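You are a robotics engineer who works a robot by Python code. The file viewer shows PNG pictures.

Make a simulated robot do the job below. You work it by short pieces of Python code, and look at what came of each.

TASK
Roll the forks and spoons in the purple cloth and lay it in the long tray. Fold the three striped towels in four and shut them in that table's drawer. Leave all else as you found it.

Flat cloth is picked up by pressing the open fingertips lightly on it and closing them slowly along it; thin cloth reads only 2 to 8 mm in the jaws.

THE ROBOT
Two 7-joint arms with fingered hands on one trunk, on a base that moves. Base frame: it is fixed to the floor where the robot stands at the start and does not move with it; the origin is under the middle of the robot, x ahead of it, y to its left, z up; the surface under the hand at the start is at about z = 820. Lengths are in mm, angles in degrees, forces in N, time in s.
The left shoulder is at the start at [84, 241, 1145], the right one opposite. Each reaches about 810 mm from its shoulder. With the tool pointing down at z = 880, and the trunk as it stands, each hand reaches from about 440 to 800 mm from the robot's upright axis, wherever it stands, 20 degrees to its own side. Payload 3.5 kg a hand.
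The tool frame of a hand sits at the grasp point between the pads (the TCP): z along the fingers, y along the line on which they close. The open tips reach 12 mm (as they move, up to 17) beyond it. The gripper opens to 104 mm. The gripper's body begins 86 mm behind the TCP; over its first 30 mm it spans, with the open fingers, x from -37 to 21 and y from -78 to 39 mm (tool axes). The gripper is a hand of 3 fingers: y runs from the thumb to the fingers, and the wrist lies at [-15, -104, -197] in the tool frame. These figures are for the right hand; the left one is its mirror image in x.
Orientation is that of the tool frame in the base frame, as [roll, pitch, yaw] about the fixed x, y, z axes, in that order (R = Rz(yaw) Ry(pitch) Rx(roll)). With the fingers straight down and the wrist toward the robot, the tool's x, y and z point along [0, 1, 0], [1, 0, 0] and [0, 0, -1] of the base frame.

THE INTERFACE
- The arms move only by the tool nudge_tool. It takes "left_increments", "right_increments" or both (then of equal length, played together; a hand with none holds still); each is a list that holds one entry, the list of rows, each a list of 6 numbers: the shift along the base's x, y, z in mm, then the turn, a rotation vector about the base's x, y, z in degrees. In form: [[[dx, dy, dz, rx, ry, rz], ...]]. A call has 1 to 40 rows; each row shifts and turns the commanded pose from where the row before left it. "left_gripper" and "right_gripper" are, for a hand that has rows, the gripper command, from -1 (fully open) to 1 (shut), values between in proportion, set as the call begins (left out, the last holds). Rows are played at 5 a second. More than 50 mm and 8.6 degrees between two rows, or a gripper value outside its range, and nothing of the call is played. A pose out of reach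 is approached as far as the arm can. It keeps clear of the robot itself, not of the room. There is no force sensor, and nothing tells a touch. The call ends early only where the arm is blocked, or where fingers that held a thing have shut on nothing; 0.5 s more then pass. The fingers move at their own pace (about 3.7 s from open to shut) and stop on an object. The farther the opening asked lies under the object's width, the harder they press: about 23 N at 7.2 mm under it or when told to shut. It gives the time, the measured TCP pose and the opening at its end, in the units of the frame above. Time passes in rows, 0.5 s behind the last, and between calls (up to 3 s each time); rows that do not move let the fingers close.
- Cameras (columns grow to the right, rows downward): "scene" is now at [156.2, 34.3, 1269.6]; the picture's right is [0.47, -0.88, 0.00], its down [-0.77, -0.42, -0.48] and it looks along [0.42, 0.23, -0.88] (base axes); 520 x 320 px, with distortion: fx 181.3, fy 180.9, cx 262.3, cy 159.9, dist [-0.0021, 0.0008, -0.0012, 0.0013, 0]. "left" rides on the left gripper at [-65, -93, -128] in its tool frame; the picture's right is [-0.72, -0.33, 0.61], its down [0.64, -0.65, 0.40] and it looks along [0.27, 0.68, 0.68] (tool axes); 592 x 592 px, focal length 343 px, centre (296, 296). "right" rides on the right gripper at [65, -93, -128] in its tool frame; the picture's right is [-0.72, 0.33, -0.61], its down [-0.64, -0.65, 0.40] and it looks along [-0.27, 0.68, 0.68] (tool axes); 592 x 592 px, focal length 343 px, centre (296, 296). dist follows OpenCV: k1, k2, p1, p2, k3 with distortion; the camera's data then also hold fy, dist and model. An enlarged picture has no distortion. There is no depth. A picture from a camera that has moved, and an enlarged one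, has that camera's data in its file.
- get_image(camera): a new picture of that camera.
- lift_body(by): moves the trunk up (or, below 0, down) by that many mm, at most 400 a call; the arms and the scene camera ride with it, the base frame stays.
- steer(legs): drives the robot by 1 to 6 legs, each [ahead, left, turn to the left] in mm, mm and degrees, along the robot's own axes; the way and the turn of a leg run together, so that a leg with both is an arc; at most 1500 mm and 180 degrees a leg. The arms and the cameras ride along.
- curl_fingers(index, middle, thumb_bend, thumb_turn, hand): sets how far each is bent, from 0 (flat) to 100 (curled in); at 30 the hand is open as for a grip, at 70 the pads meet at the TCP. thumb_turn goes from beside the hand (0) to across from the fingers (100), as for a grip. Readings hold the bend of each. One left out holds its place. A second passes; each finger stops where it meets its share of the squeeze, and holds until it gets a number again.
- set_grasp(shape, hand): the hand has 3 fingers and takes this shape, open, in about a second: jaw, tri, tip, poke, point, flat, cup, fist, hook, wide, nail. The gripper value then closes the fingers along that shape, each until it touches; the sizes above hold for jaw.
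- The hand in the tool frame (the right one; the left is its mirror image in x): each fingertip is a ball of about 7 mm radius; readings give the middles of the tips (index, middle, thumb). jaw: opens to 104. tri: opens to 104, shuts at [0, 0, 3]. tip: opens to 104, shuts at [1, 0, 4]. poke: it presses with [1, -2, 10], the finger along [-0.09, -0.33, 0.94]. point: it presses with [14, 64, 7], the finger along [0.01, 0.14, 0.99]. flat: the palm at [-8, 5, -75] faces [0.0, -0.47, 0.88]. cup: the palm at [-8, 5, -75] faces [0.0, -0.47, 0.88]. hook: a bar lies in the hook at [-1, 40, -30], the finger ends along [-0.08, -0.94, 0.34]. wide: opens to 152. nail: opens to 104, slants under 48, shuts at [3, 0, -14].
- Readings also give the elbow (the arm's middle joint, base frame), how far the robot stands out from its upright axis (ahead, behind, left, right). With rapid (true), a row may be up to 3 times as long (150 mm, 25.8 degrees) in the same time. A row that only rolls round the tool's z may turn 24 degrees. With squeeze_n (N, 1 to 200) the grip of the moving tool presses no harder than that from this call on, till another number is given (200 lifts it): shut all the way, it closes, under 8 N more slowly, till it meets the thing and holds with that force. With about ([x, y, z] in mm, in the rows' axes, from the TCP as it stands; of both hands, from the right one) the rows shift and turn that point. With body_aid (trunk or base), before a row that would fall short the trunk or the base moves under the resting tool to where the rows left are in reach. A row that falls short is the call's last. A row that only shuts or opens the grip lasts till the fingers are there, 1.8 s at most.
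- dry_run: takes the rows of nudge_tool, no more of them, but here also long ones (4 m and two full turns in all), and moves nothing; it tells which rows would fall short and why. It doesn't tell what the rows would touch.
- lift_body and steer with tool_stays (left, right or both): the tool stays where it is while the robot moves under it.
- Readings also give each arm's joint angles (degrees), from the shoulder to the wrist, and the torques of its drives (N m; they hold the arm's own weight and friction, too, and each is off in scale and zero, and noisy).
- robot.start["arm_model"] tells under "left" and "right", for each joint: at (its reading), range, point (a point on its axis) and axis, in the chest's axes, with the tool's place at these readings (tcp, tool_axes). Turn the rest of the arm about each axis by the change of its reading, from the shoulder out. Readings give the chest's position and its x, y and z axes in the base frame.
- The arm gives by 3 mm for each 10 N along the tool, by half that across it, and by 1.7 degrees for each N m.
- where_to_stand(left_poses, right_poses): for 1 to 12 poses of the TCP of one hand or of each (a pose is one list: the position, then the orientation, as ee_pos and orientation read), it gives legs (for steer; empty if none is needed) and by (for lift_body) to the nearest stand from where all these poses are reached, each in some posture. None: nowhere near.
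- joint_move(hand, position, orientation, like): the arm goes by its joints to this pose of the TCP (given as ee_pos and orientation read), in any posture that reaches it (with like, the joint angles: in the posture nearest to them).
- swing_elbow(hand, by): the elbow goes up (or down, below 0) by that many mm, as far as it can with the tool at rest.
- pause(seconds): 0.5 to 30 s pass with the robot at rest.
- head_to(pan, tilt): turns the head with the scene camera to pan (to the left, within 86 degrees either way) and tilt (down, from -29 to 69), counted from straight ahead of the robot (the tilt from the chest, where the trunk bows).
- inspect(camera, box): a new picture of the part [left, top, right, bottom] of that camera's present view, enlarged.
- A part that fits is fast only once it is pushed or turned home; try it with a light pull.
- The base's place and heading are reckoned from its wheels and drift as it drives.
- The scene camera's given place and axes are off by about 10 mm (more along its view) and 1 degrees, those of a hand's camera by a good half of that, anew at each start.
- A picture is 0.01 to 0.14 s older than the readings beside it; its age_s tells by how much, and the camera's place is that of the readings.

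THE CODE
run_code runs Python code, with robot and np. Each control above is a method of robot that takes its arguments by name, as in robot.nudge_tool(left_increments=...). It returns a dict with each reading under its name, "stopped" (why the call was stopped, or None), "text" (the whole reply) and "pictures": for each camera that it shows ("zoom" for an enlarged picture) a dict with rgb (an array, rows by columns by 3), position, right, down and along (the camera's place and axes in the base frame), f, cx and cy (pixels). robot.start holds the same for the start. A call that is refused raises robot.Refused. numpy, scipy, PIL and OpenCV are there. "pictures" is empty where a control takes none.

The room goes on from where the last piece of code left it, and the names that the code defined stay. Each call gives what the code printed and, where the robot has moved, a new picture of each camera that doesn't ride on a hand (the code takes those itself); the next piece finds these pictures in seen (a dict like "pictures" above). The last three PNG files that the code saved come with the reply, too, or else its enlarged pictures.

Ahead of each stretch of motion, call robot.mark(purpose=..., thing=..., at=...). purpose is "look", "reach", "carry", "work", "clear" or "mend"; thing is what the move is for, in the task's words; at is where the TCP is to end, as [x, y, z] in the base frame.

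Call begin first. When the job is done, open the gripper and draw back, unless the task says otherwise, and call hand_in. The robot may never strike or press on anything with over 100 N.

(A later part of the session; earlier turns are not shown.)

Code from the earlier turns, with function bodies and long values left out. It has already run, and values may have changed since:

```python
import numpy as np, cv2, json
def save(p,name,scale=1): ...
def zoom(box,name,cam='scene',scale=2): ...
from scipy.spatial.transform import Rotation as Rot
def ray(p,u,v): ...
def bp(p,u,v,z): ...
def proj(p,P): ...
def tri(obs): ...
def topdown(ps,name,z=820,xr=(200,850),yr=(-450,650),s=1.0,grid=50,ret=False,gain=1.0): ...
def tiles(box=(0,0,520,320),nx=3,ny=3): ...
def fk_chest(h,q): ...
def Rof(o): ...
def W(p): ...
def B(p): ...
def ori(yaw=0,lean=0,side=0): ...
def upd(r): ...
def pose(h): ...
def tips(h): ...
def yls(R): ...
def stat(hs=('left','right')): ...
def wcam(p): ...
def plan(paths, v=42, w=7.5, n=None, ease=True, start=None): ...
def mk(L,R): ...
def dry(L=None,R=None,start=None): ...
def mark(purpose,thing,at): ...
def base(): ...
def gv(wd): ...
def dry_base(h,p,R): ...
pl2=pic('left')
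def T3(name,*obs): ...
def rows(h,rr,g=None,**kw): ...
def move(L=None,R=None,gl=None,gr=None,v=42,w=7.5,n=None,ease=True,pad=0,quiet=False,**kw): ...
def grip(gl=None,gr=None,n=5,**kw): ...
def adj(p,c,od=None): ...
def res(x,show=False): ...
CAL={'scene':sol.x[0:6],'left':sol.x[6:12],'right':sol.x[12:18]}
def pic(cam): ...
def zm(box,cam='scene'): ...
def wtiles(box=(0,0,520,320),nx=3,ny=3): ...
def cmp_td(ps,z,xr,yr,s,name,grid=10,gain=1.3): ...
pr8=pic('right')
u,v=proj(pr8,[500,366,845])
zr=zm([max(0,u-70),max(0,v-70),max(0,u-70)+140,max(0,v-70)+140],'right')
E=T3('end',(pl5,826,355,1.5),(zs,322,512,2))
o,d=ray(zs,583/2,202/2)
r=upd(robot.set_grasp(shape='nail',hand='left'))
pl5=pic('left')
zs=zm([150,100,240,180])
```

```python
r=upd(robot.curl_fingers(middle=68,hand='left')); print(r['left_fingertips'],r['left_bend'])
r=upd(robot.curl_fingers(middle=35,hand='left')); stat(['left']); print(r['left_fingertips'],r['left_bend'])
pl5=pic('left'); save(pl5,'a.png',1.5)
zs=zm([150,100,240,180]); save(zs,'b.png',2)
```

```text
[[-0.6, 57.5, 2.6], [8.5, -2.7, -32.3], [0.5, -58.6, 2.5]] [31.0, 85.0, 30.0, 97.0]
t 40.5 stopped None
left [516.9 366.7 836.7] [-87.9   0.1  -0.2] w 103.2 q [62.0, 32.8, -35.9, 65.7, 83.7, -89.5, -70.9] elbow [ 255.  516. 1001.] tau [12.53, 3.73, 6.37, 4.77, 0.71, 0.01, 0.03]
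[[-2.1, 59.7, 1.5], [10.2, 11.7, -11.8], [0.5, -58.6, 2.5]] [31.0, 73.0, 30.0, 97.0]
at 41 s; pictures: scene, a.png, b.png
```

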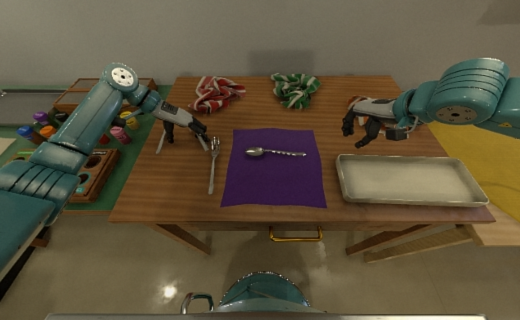

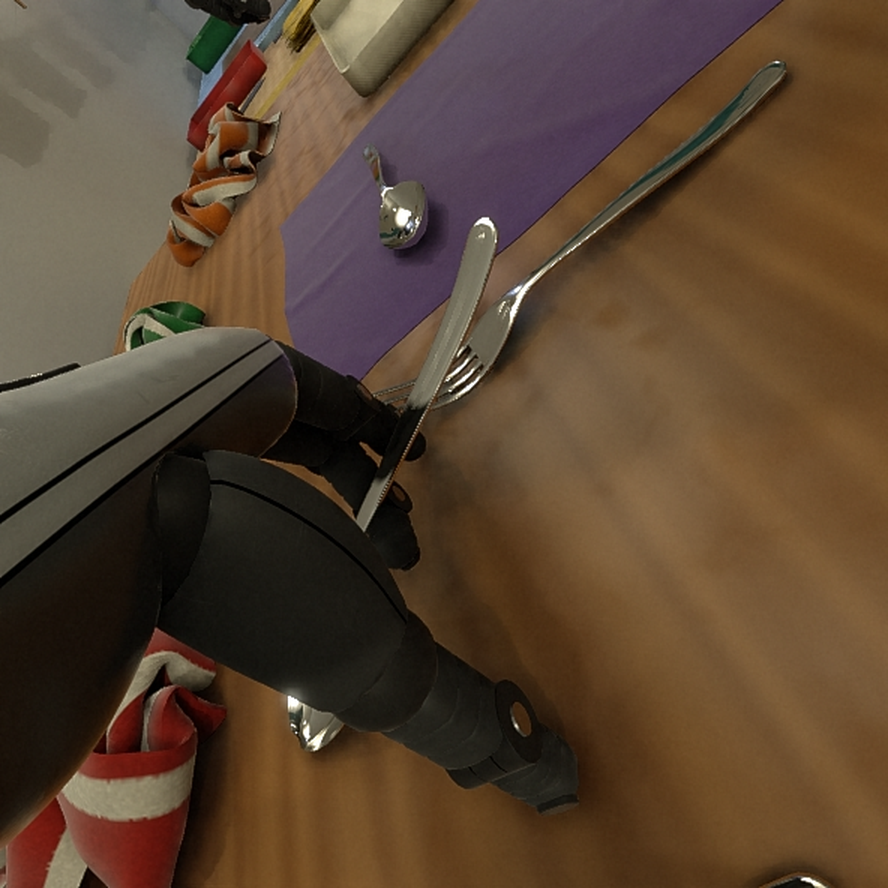

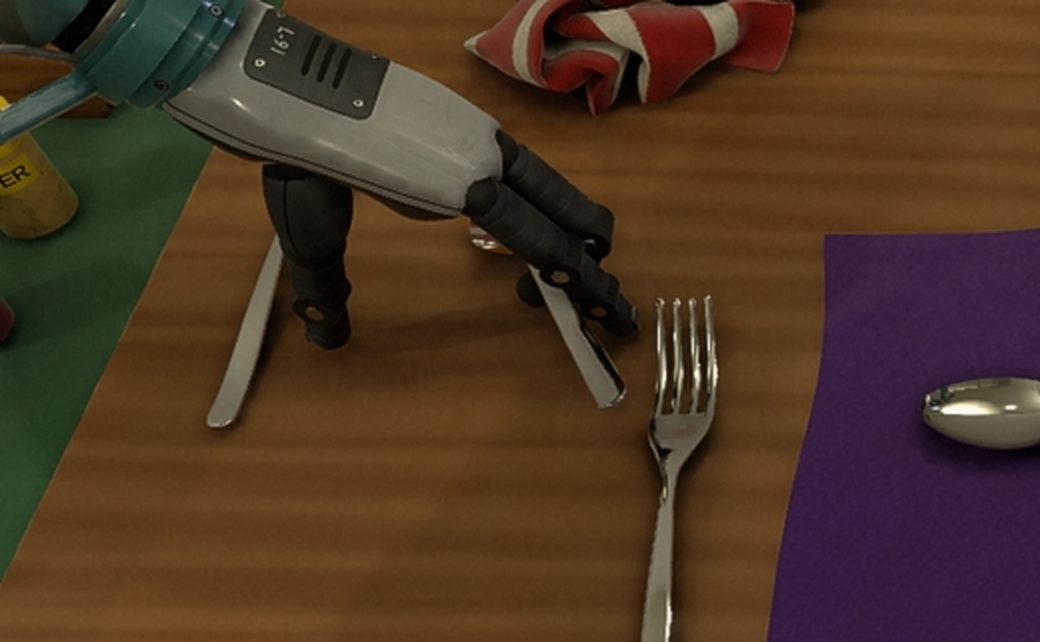

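```python
r=move(L=([517,382,836],None),n=2,pad=7); print(r['left_fingertips'],r['left_bend'],r['left_shape'])
pl5=pic('left'); save(pl5,'a.png',1.5)
zs=zm([150,100,240,180]); save(zs,'b.png',2)
```

```text
t 44.1 stopped None
left [516.8 382.4 835.7] [-87.9   0.1  -0.2] w 102.7 q [62.1, 33.8, -35.3, 64.2, 84.3, -90.2, -73.1] elbow [ 253.  521. 1003.] tau [12.47, 3.68, 6.19, 4.62, 0.66, -0.04, 0.05]
[[-2.1, 59.7, 1.5], [12.6, 51.8, 4.1], [0.5, -58.6, 2.5]] [31.0, 35.0, 33.0, 97.0] fingers
at 44 s; pictures: scene, a.png, b.png
```

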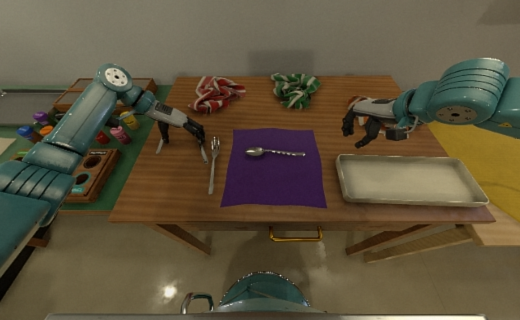

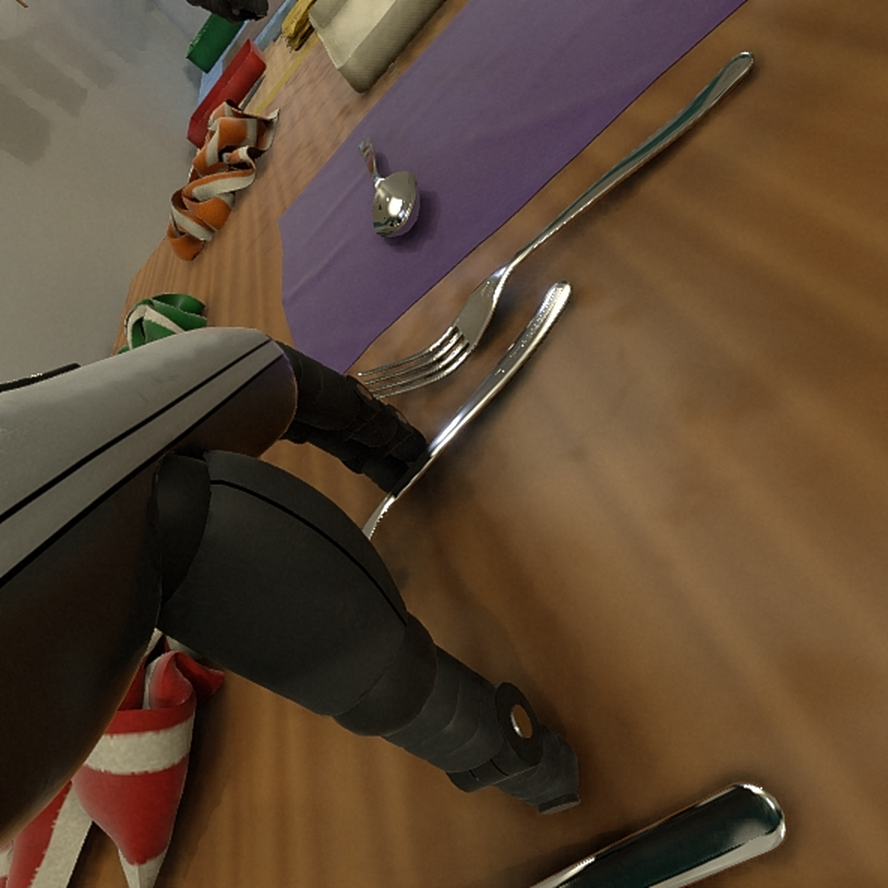

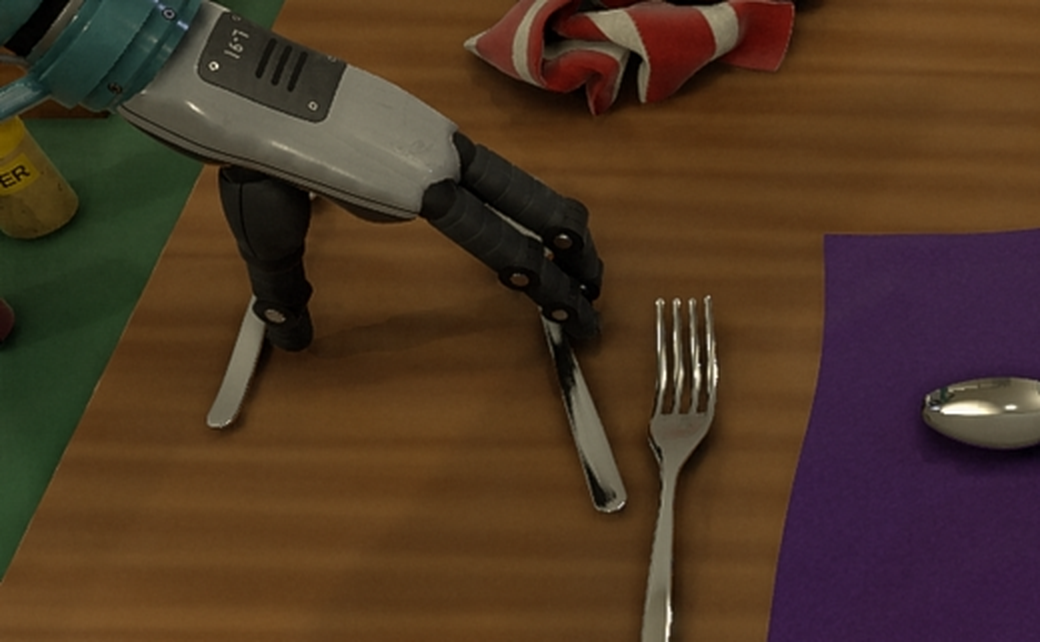

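```python
E=T3('end',(pl5,566,283,1.5),(zs,610,512,2)); pl5a=pl5
mark('reach','spoon',[535,345,880])
r=move(L=[([515,374,848],None),([520,360,885],ori(-76))],v=25)
r=upd(robot.set_grasp(shape='nail',hand='left'))
r=grip(gl=gv(24),n=1); stat(['left']); print(r['left_fingertips'],r['left_bend'],r['left_shape'])
pl5=pic('left'); save(pl5,'a.png',1.5)
zs=zm([150,100,240,180]); save(zs,'b.png',2)
```

```text
end [433.9 301.4 822.8] [0.7, 0.7]
t 45.3 stopped None
left [520.5 360.8 884.8] [-76.1  -0.2   0. ] w 102.7 q [62.1, 35.7, -33.3, 76.7, 81.4, -87.7, -52.6] elbow [ 249.  530. 1007.] tau [12.34, 4.33, 7.06, 4.14, 0.7, 0.07, -0.02]
t 48.3 stopped None
left [520.3 360.8 884.6] [-76.2  -0.1   0. ] w 23.2 q [62.1, 35.7, -33.3, 76.6, 81.4, -87.7, -52.7] elbow [ 249.  530. 1007.] tau [12.17, 3.79, 6.7, 4.48, 0.57, 0.14, 0.05]
[[-1.4, 17.9, -14.7], [9.4, -4.6, -47.6], [-2.4, -20.4, -14.5]] [72.0, 93.0, 50.0, 100.0] nail
at 48 s; pictures: scene, a.png, b.png
```

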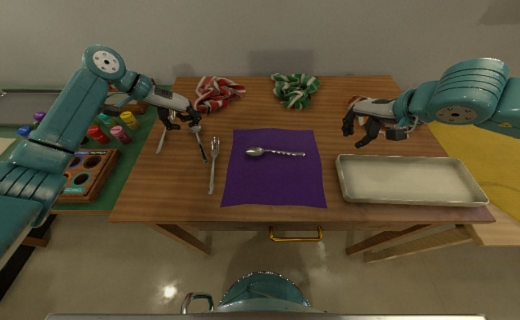

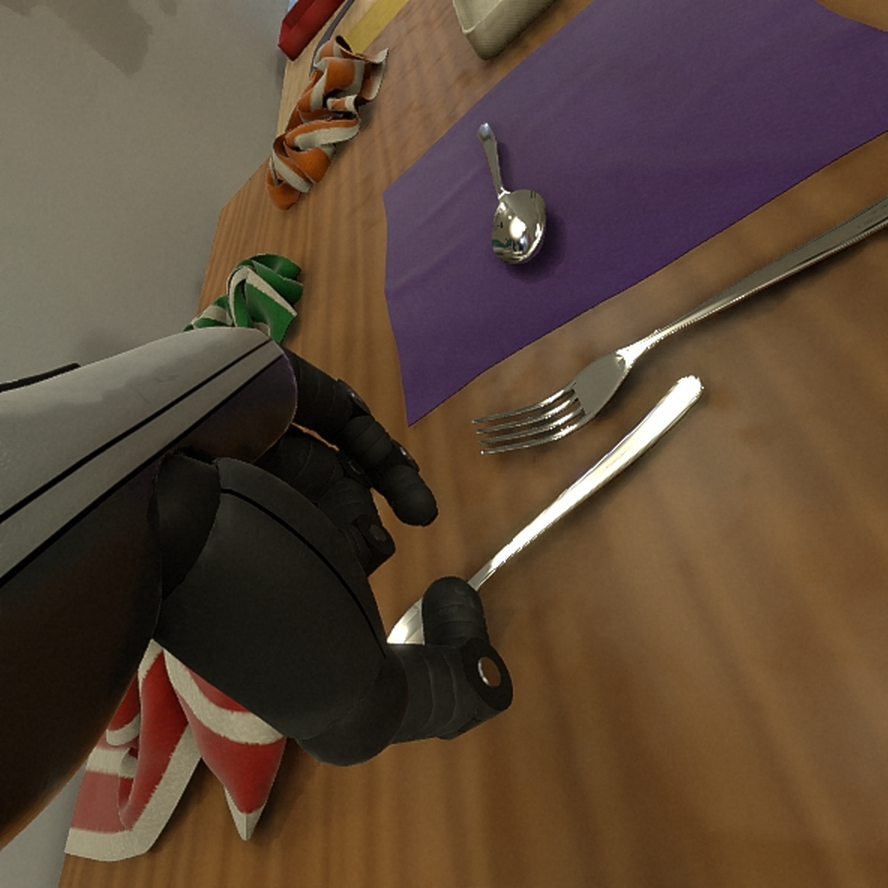

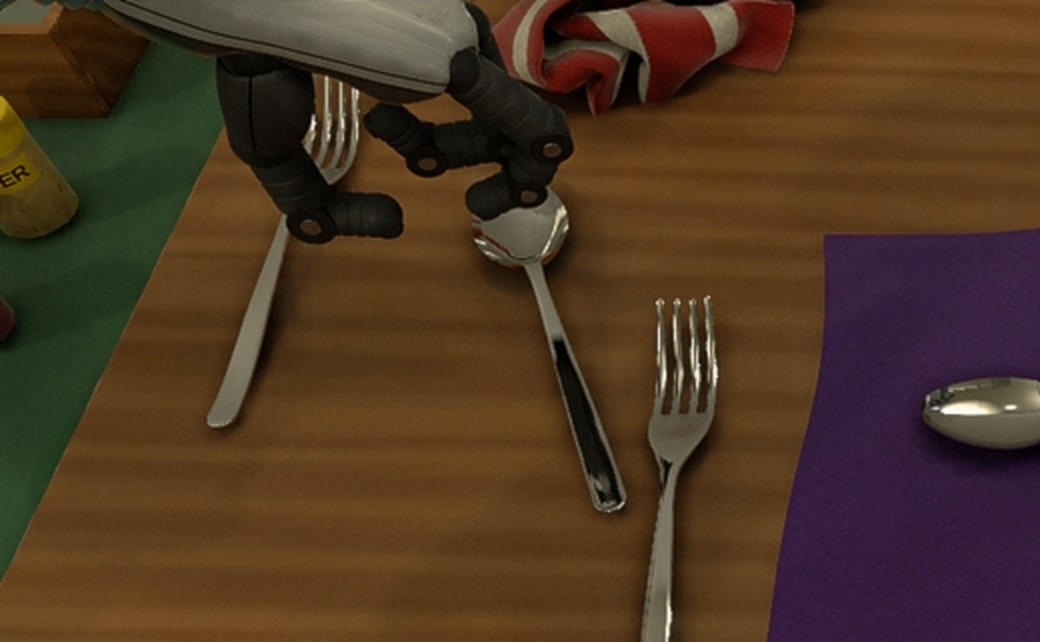

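```python
Nk=bp(zs,534/2,266/2,837.8); d=(Nk-E); d[2]=0; print(Nk,np.linalg.norm(d)); d/=np.linalg.norm(d); ang=np.degrees(np.arctan2(d[1],d[0])); print(ang)
G=Nk-d*10; G[2]=836.3; print(G,proj(pl5,G)*1.5,proj(pl5,G-d*10-[0,0,1])*1.5)
Rg=ori(ang-90); off=np.array([-2,-0.5,-14.4])
Tg=G-Rg@off; print(Tg)
mark('reach','spoon',Tg)
r=move(L=[(Tg+[0,0,25],Rg),(Tg,None)],v=22); print(tips('left'))
r=grip(gl=1,n=1,squeeze_n=8); stat(['left']); print(r['left_fingertips'],r['left_bend'],tips('left'))
pl5=pic('left'); save(pl5,'a.png',1.5)
zs=zm([150,100,240,180]); save(zs,'b.png',2)
```

```text
[547.3783988 348.6834951 837.8      ] 122.93479345815418
22.63758774369199
[538.14881971 344.83448617 836.3       ] [488.04009238 570.70546551] [505.77870474 554.30211884]
[540.18718598 345.142809   821.9       ]
t 49.7 stopped None
left [540.5 345.3 821.7] [-67.5   0.1   0.1] w 24.1 q [57.4, 31.8, -34.7, 71.9, 74.7, -77.0, -50.0] elbow [245. 513. 982.] tau [11.92, 4.23, 6.53, 5.24, 0.48, 0.24, 0.03]
[[544.60392611 326.03880137 836.32753166]
 [547.35476839 353.21795208 869.30823259]
 [530.04758776 362.2237336  836.86016026]]
t 51.6 stopped None
left [540.6 345.8 821.9] [-67.4  -0.    0.2] w 0.9 q [57.4, 31.9, -34.7, 72.0, 74.6, -77.0, -50.0] elbow [244. 513. 983.] tau [12.31, 3.43, 6.66, 4.99, 0.58, 0.19, 0.04]
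[[-3.6, 4.2, -13.5], [9.1, -3.1, -53.1], [-1.3, -10.7, -15.6]] [76.0, 97.0, 50.0, 100.0] [[538.79944618 340.55660964 835.38735141]
 [547.59117349 352.12344403 875.03144142]
 [535.19004897 355.19349871 837.49536711]]
at 52 s; pictures: scene, a.png, b.png
```

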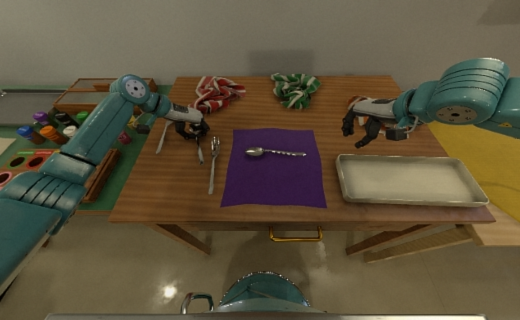

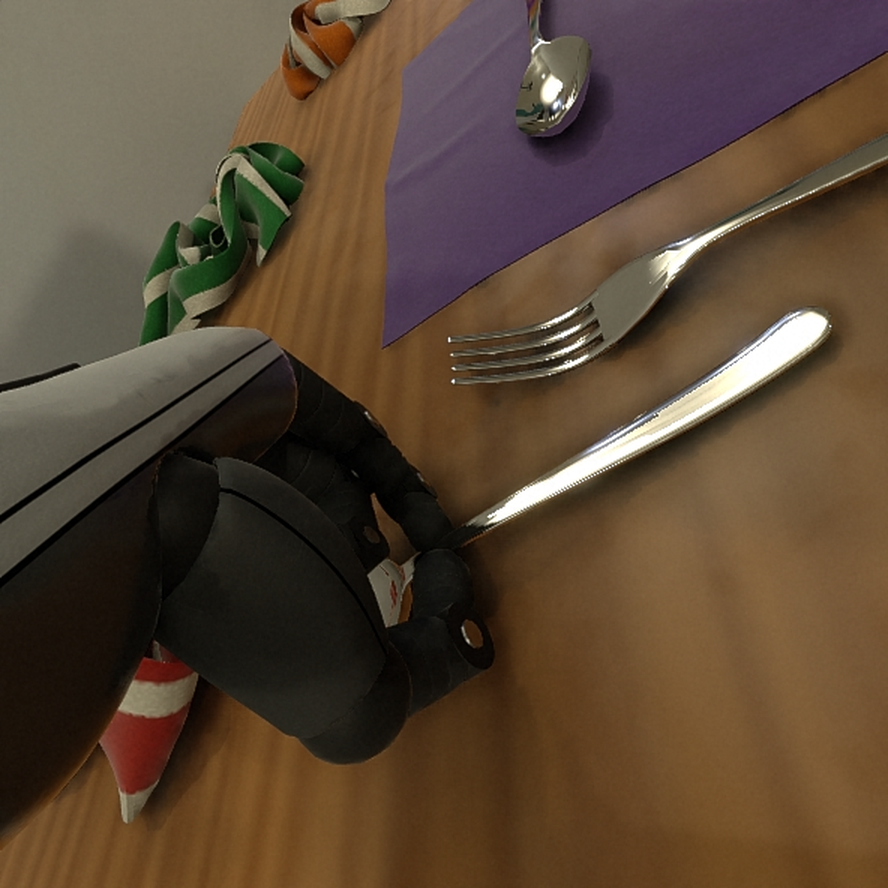

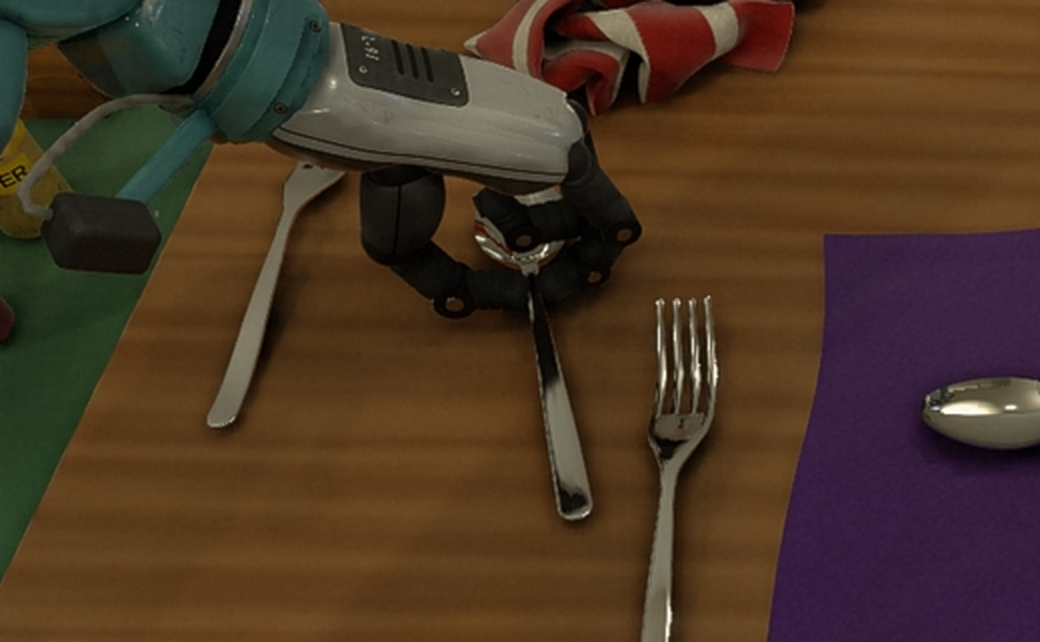

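```python
mark('carry','spoon',[472,110,835])
r=move(L=(Tg+[0,0,40],None),v=9); print(r['left_fingertips'])
pl6=pic('left'); save(pl6,'a.png',1.5)
zs=zm([150,90,240,170]); save(zs,'b.png',2)
```

```text
t 53.2 stopped None
left [540.5 345.9 861.8] [-67.4  -0.    0.2] w 0.6 q [60.4, 33.0, -33.9, 75.3, 75.5, -81.1, -46.1] elbow [250. 518. 996.] tau [12.83, 4.08, 6.93, 5.21, 0.61, 0.15, 0.1]
[[-3.6, 4.2, -13.5], [8.8, -2.8, -58.4], [-3.0, -10.5, -15.0]]
at 53 s; pictures: scene, a.png, b.png
```

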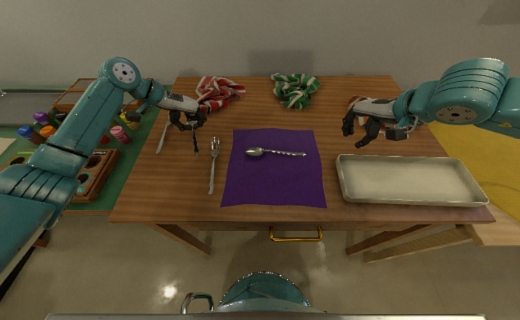

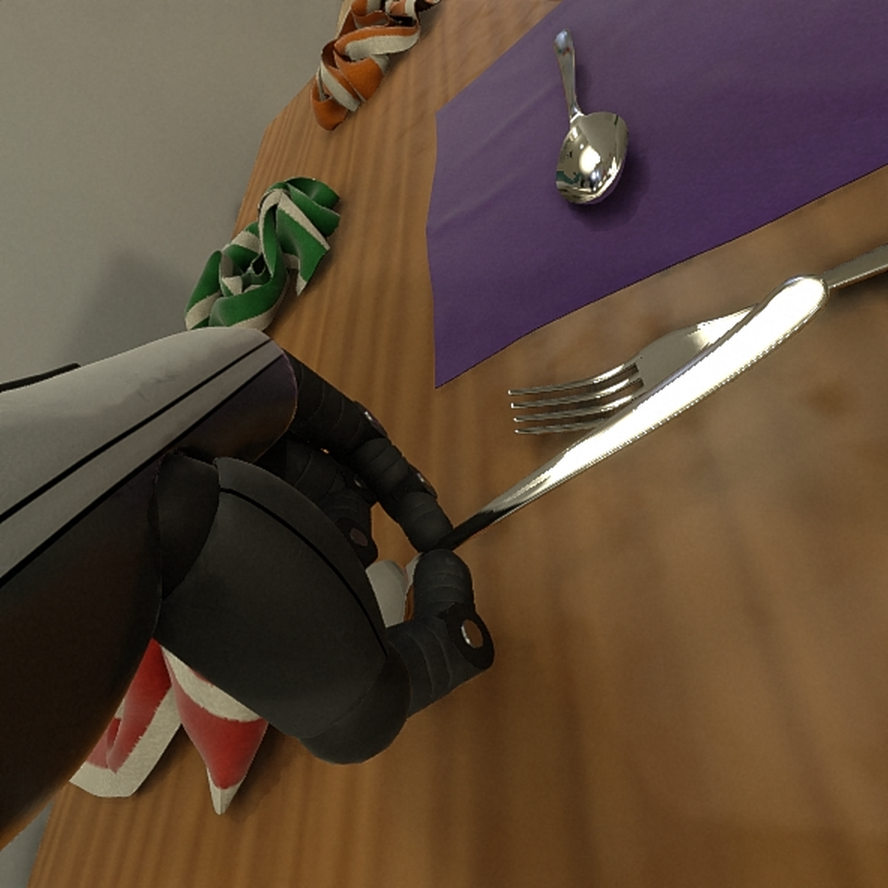

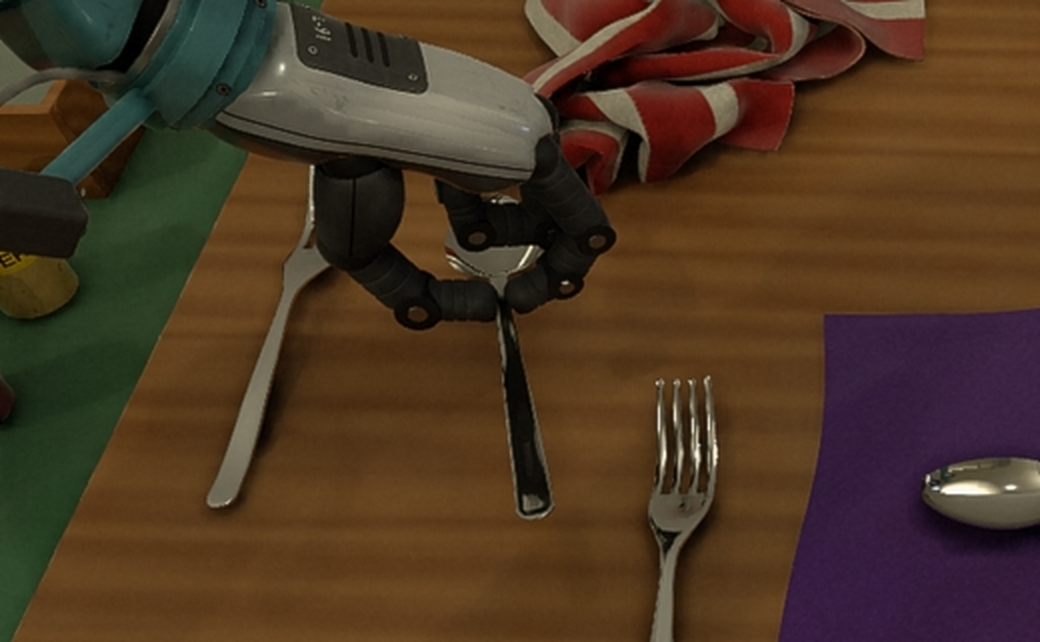

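```python
E2=T3('end',(pl6,820,283,1.5),(zs,535,516,2)); t=tips('left'); Pn=(t[0]+t[2])/2; d=Pn-E2; hang=np.degrees(np.arctan2(d[1],d[0])); print(Pn,hang)
yaw=ang-90+(88-hang); Rp=ori(yaw); print(yaw)
offh=pose('left')[1].T@(Pn-pose('left')[0])
Tp=np.array([473,113,847.5])-Rp@offh
r=move(L=[([515,290,872],ori(-48)),(Tp+[2,25,28],ori(yaw-3)),(Tp+[0,0,8],Rp),(Tp,None)],v=30,w=6); print(r['left_fingertips'])
pl7=pic('left'); save(pl7,'a.png',1.5)
pr8=pic('right'); save(pr8,'b.png',1.5)
```

```text
end [429.3 313.7 876. ] [0.5, 0.5]
[536.15190505 347.4786414  876.03839403] 17.553460623604295
3.0841271200877003
t 56.4 stopped None
left [476.3 116.9 833. ] [ 3.3 -0.   0.2] w 0.6 q [54.2, 3.6, -57.7, 95.8, 6.6, -98.5, 60.9] elbow [254. 362. 937.] tau [10.42, -3.53, 5.47, 5.88, -0.69, 0.27, 0.04]
[[-3.6, 4.2, -13.5], [8.8, -2.8, -58.4], [-3.0, -10.5, -15.0]]
at 56 s; pictures: scene, a.png, b.png
```

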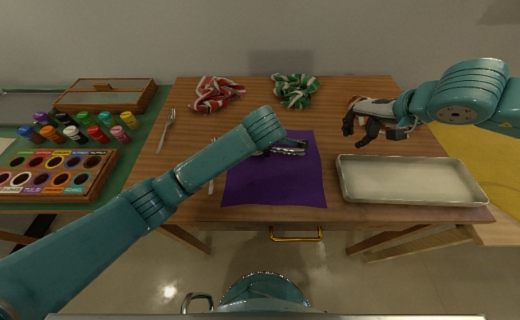

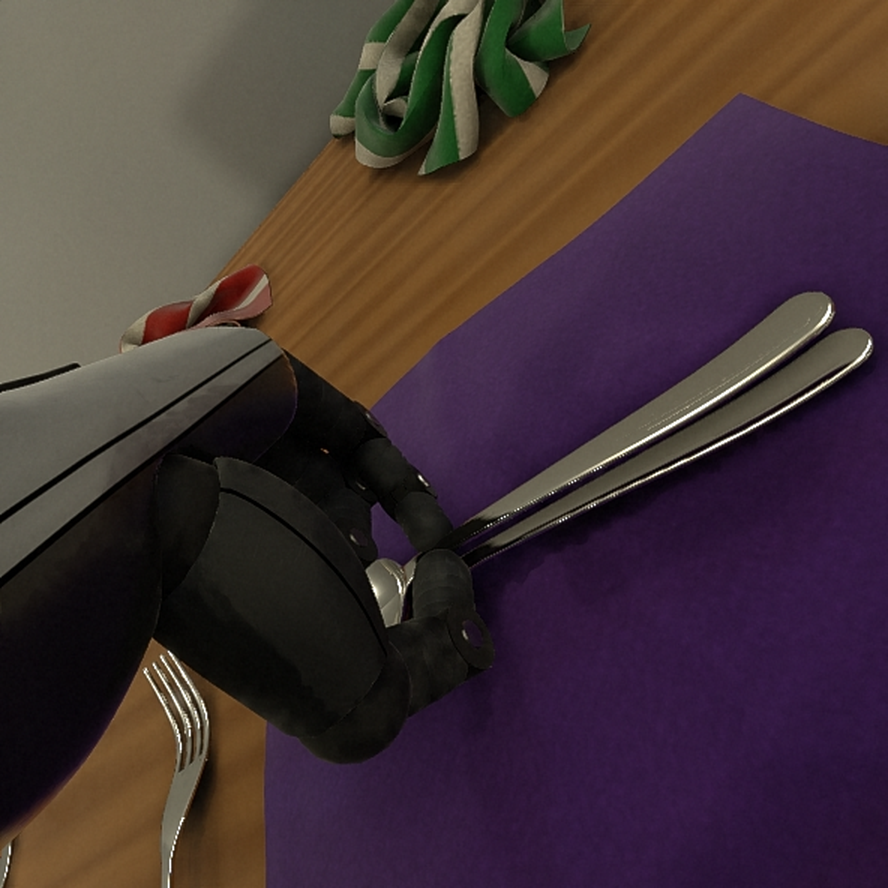

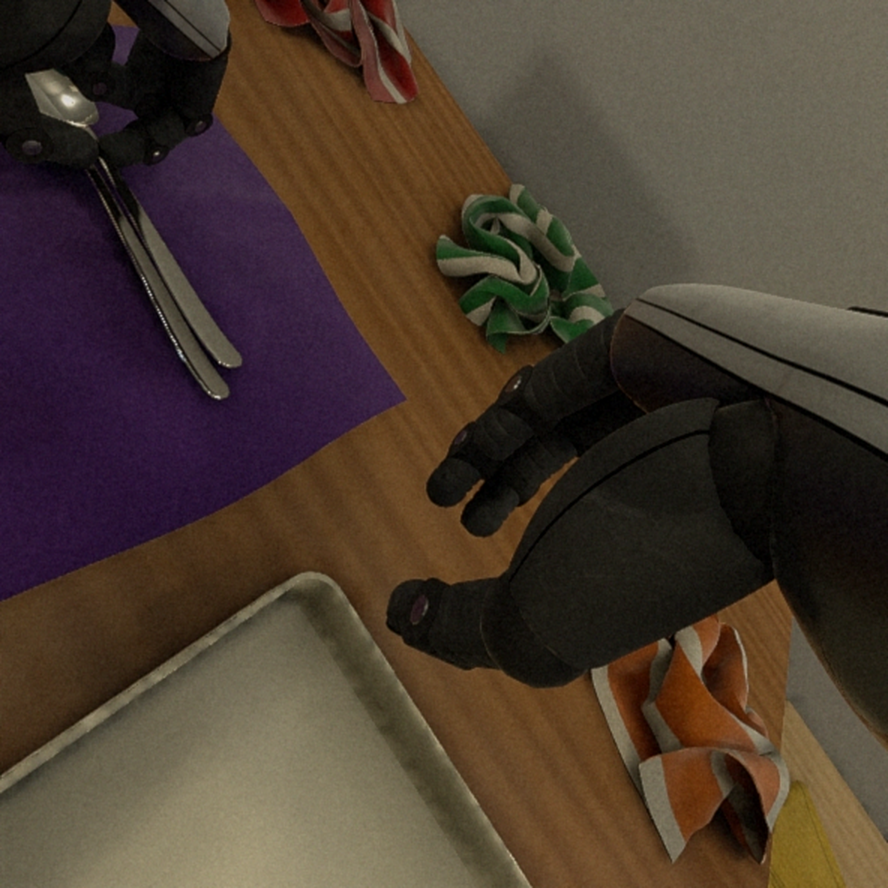

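```python
mark('clear','spoon',Tp+[0,0,30])
r=grip(gl=gv(24),n=3)
off=np.array([-2.5,-2,-14.3])
G=np.array([430,277.8,830.3]); Rg=ori(2.9-90); Tg=G-Rg@off
mark('reach','fork',Tg)
r=move(L=[(Tp+[0,0,25],None),([455,200,870],ori(-45)),(Tg+[0,0,28],Rg),(Tg,None)],v=35); print(tips('left'))
r=grip(gl=1,n=1,squeeze_n=8); stat(['left']); print(r['left_fingertips'],r['left_bend'],tips('left'))
pl5=pic('left'); save(pl5,'a.png',1.5)
zs=zm([180,110,320,200]); save(zs,'b.png',2)
```

```text
t 61.4 stopped None
left [433.2 276.2 815.9] [-87.    0.1  -0.1] w 24.4 q [52.3, 38.6, -45.5, 96.2, 82.2, -76.1, -47.9] elbow [216. 540. 973.] tau [10.16, 3.01, 7.43, 4.48, 0.43, 0.26, 0.09]
[[432.3215652  256.25082181 829.1380079 ]
 [442.6805683  279.48569026 863.97838595]
 [429.64326325 295.96921116 831.46958382]]
t 63.1 stopped None
left [433.2 276.2 816.1] [-86.9  -0.    0. ] w 1.7 q [52.3, 38.6, -45.5, 96.3, 82.1, -76.1, -47.8] elbow [215. 540. 973.] tau [10.25, 3.41, 7.67, 4.43, 0.57, 0.2, 0.04]
[[-4.6, 5.5, -14.1], [7.1, -3.1, -52.4], [-3.0, -11.9, -15.9]] [76.0, 96.0, 50.0, 100.0] [[428.85977774 270.45802756 830.2       ]
 [440.07757899 279.67816504 868.5       ]
 [429.51646507 287.91909173 832.        ]]
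at 63 s; pictures: scene, a.png, b.png
```

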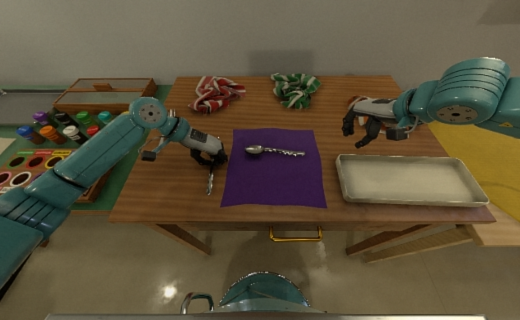

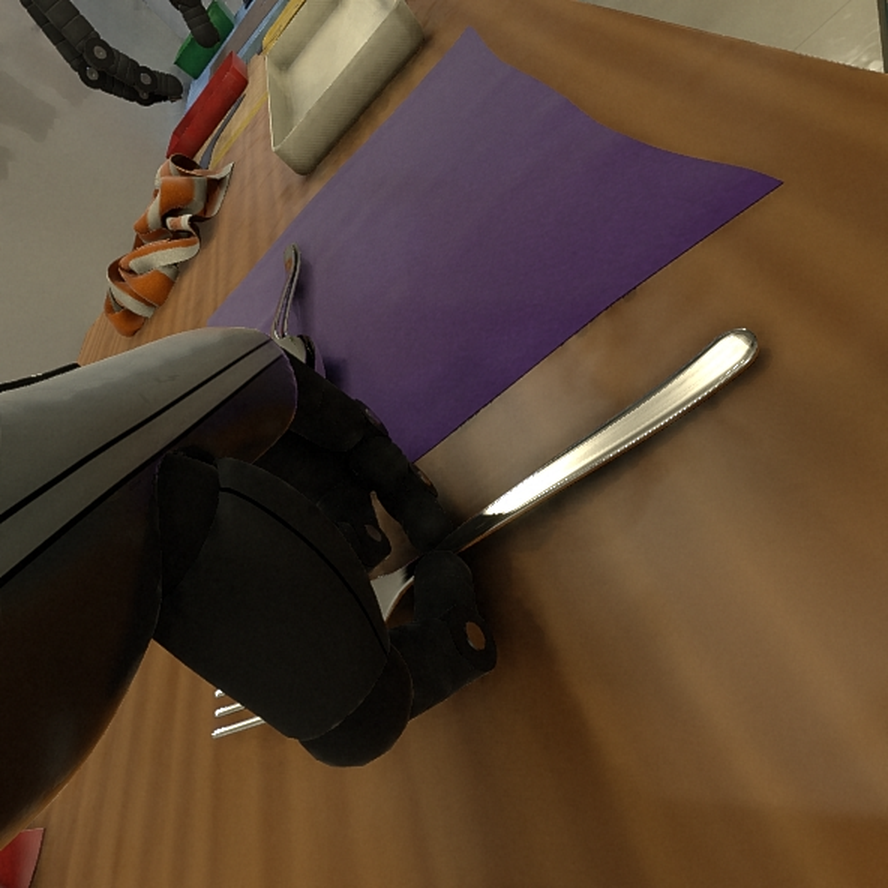

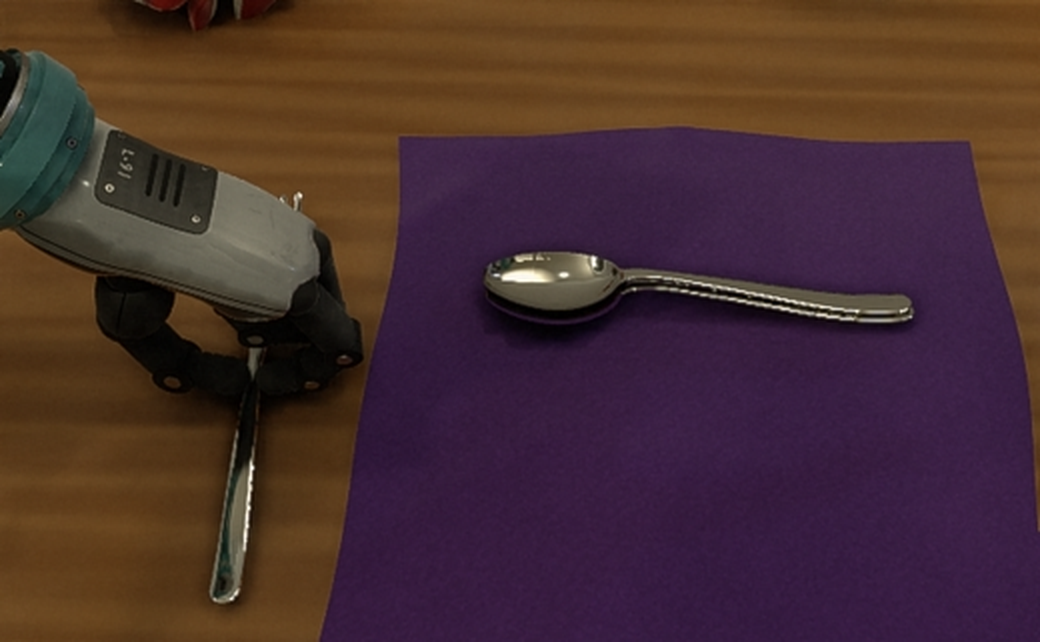

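```python
mark('carry','fork',[476,96,840])
r=move(L=(Tg+[0,0,45],None),v=11); print(r['left_fingertips'])
pl6=pic('left'); save(pl6,'a.png',1.5)
zs=zm([180,110,320,200]); save(zs,'b.png',2)
zr=zm([0,0,200,280],'right'); save(zr,'c.png',1.5)
```

```text
t 64.7 stopped None
left [433.1 276.3 861.5] [-86.9  -0.    0. ] w 0.3 q [56.3, 39.4, -43.8, 99.8, 84.4, -80.5, -43.1] elbow [225. 544. 989.] tau [11.0, 3.19, 7.92, 4.0, 0.61, 0.18, 0.05]
[[-4.0, 3.9, -15.0], [8.1, -3.2, -54.6], [-2.1, -10.4, -15.8]]
at 65 s; pictures: scene, a.png, b.png, c.png
```

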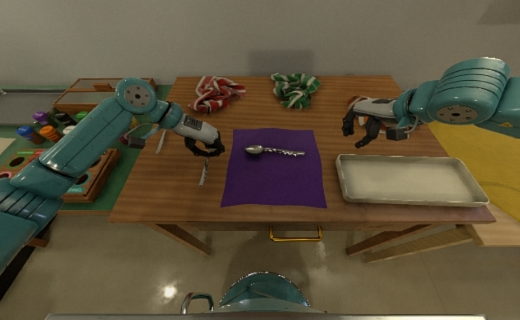

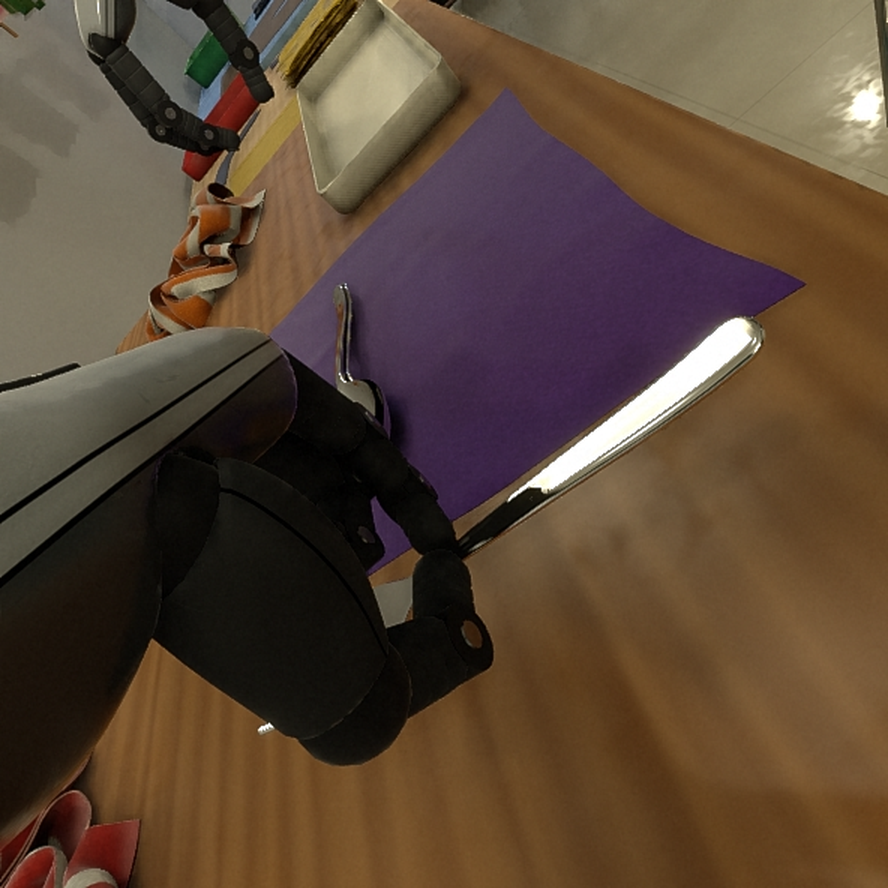

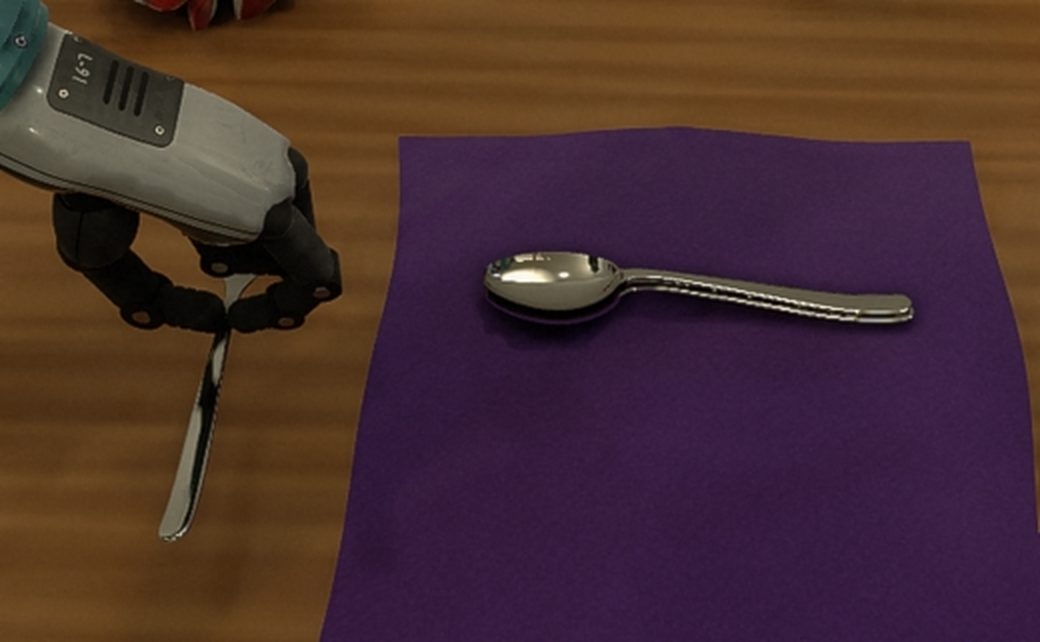

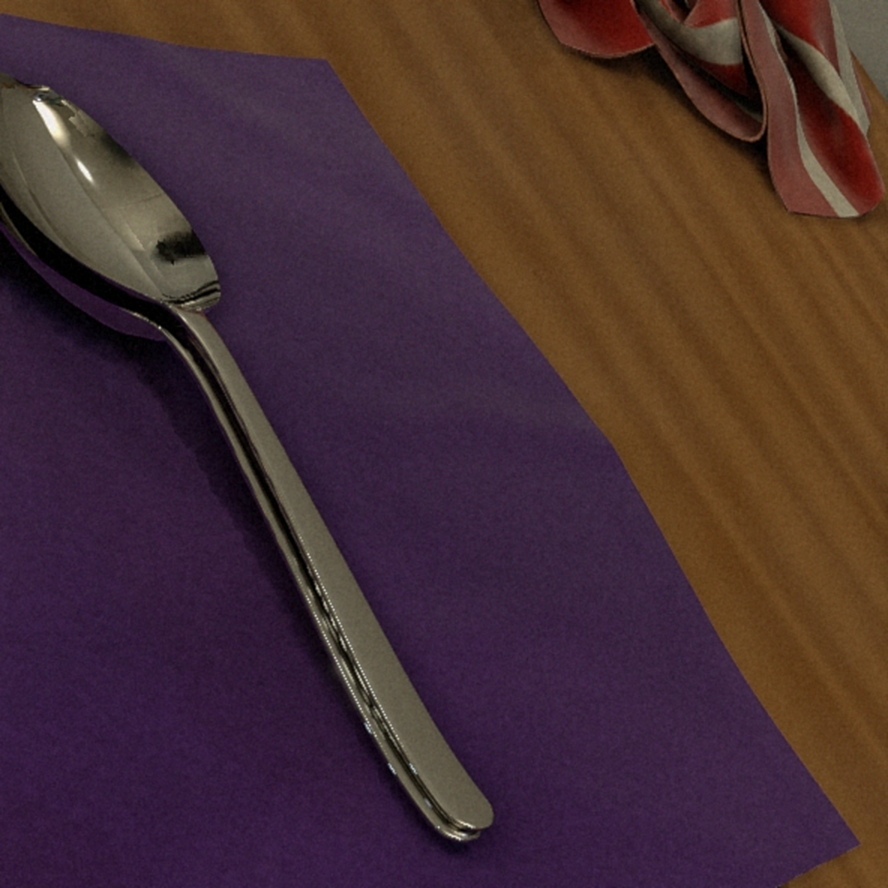

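```python
E2=T3('end',(pl6,755,325,1.5),(zs,172,538,2)); t=tips('left'); Pn=(t[0]+t[2])/2; d=Pn-E2; hang=np.degrees(np.arctan2(d[1],d[0])); print(Pn,hang)
N2=T3('spoon neck',(zr,190,312,1.5),(zs,624,274,2)); S2=T3('spoon end',(zr,482,826,1.5),(zs,911,303,2))
sang=np.degrees(np.arctan2((N2-S2)[1],(N2-S2)[0])); print(sang)
yaw=-87.1+(sang-hang); Rp=ori(yaw,0,0); Rp=Rot.from_euler('x',4,degrees=True).as_matrix()@Rp
offh=pose('left')[1].T@(Pn-pose('left')[0])
PP=N2+(S2-N2)*(29/126); PP[2]=855
Tp=PP-Rp@offh; print(PP,Tp,yaw)
r=move(L=[([452,215,872],ori(-58)),(Tp+[0,15,25],ori(yaw-3)),(Tp+[0,0,8],Rp),(Tp,None)],v=26,w=6); print(r['left_fingertips'])
pl7=pic('left'); save(pl7,'a.png',1.5)
zr=zm([0,0,200,280],'right'); save(zr,'c.png',1.5)
```

```text
end [331.8 283.  877.4] [0.1, 0.1]
[429.85895988 279.39871537 876.9       ] -2.0867872499250515
spoon neck [475.7 122.6 840.9] [0.6, 0.6]
spoon end [468.7  -4.4 827.2] [0.5, 0.5]
86.83518398798945
[474.09542199  93.34360103 855.        ] [477.24680711  97.5619618  839.85737129] 1.8219712379145108
t 68.5 stopped None
left [477.6  98.3 840.3] [1.9 0.1 4.1] w 0.3 q [58.2, -0.3, -61.1, 90.9, 7.2, -100.4, 60.7] elbow [266. 341. 953.] tau [10.69, -4.07, 5.76, 5.6, -0.64, 0.21, 0.0]
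[[-4.0, 3.9, -15.0], [8.1, -3.2, -54.6], [-2.6, -10.7, -16.5]]
at 69 s; pictures: scene, a.png, c.png
```

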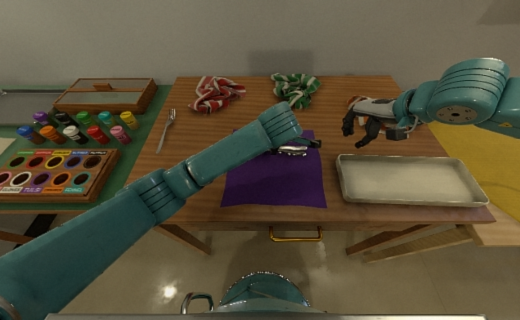

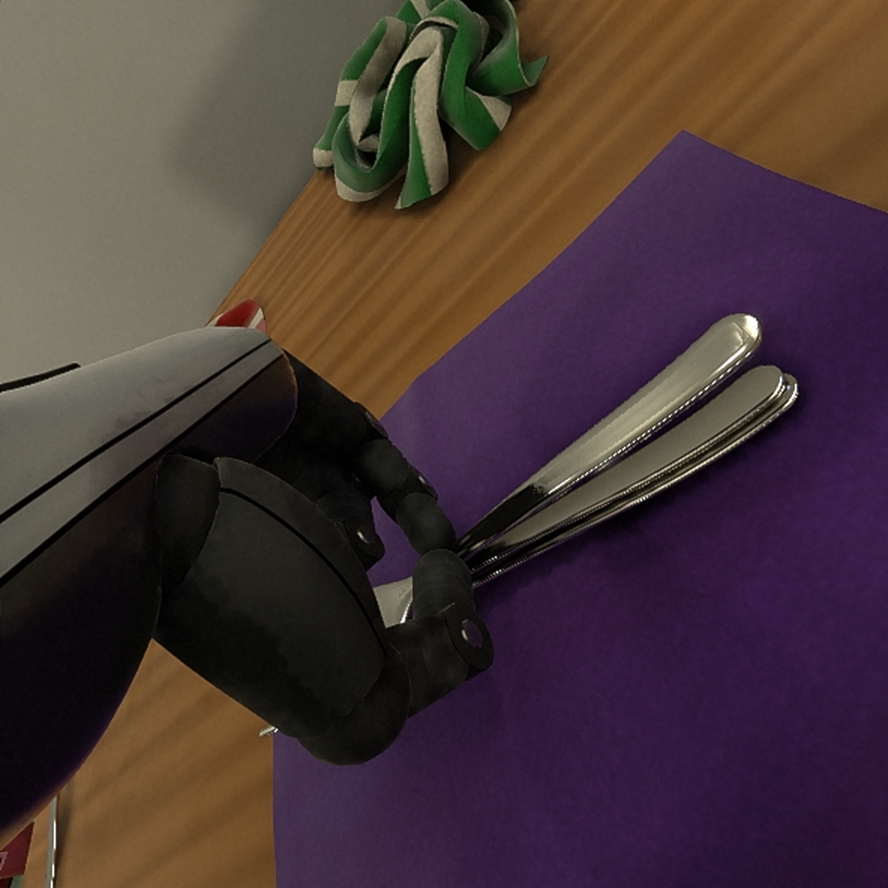

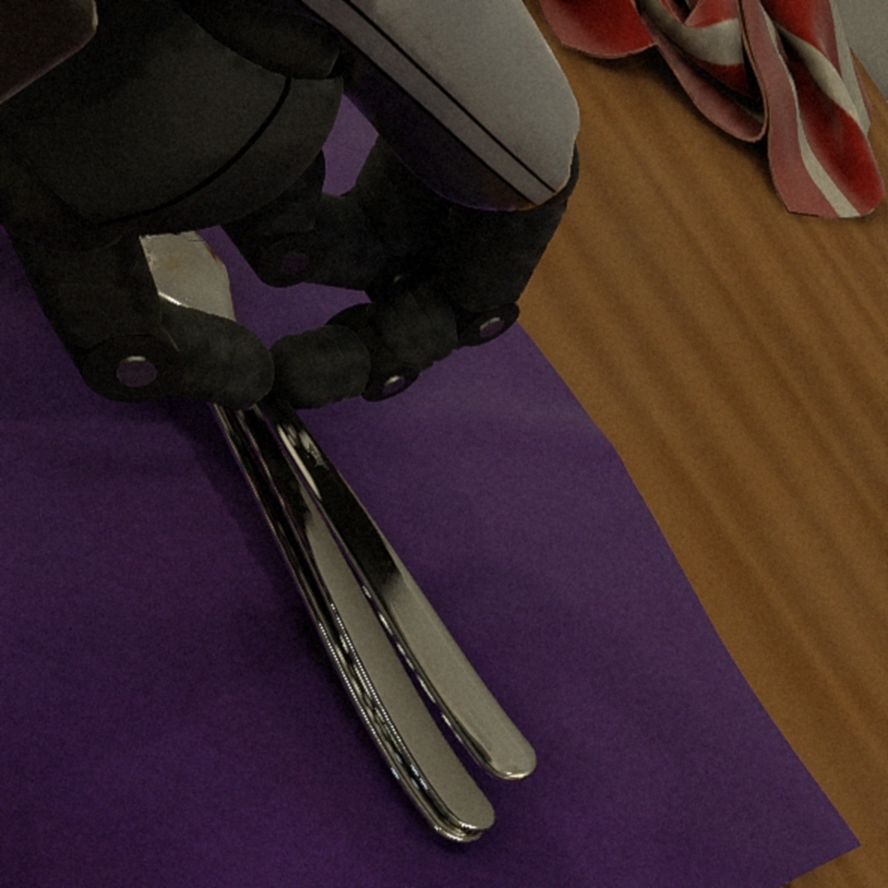

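```python
zs=zm([145,100,205,160]); cmp_td([zs,adj(pl2,CAL['left'])],830.5,(460,690),(440,490),4,'a.png')
Rp2=Rot.from_euler('x',3,degrees=True).as_matrix()@Rp
r=move(L=(PP-[0,0,4]-Rp2@offh,Rp2),n=2)
mark('clear','fork',Tp+[0,0,30])
r=grip(gl=gv(24),n=2)
zr=zm([0,0,200,280],'right'); save(zr,'c.png',1.5)
G=np.array([575,464,830.3]); Rg=ori(-90); Tg=G-Rg@off
dry(L=[(Tp+[0,0,25],None),([520,300,875],ori(-45)),(Tg+[0,0,28],Rg),(Tg,None)])
```

```text
t 69.2 stopped None
left [477.3  98.5 836. ] [1.9 0.2 7.1] w 0.3 q [59.0, -1.6, -62.6, 88.6, 6.3, -101.5, 60.1] elbow [267. 333. 956.] tau [11.28, -4.06, 5.75, 5.69, -0.76, 0.02, -0.03]
left hand would fall short: row 11, 12 (row 11: the arm is stretched; short by 9.0 mm and 3.0 degrees; the last pose is in reach with the trunk moved by -150.0 mm; with body_aid the robot looks for a place from which the rows are in reach)
left fingertips at the last pose, as now bent (base frame): [[462.0, 559.0, 829.0], [469.0, 583.0, 864.0], [455.0, 597.0, 831.0]]
at 71 s; pictures: scene, a.png, c.png
```

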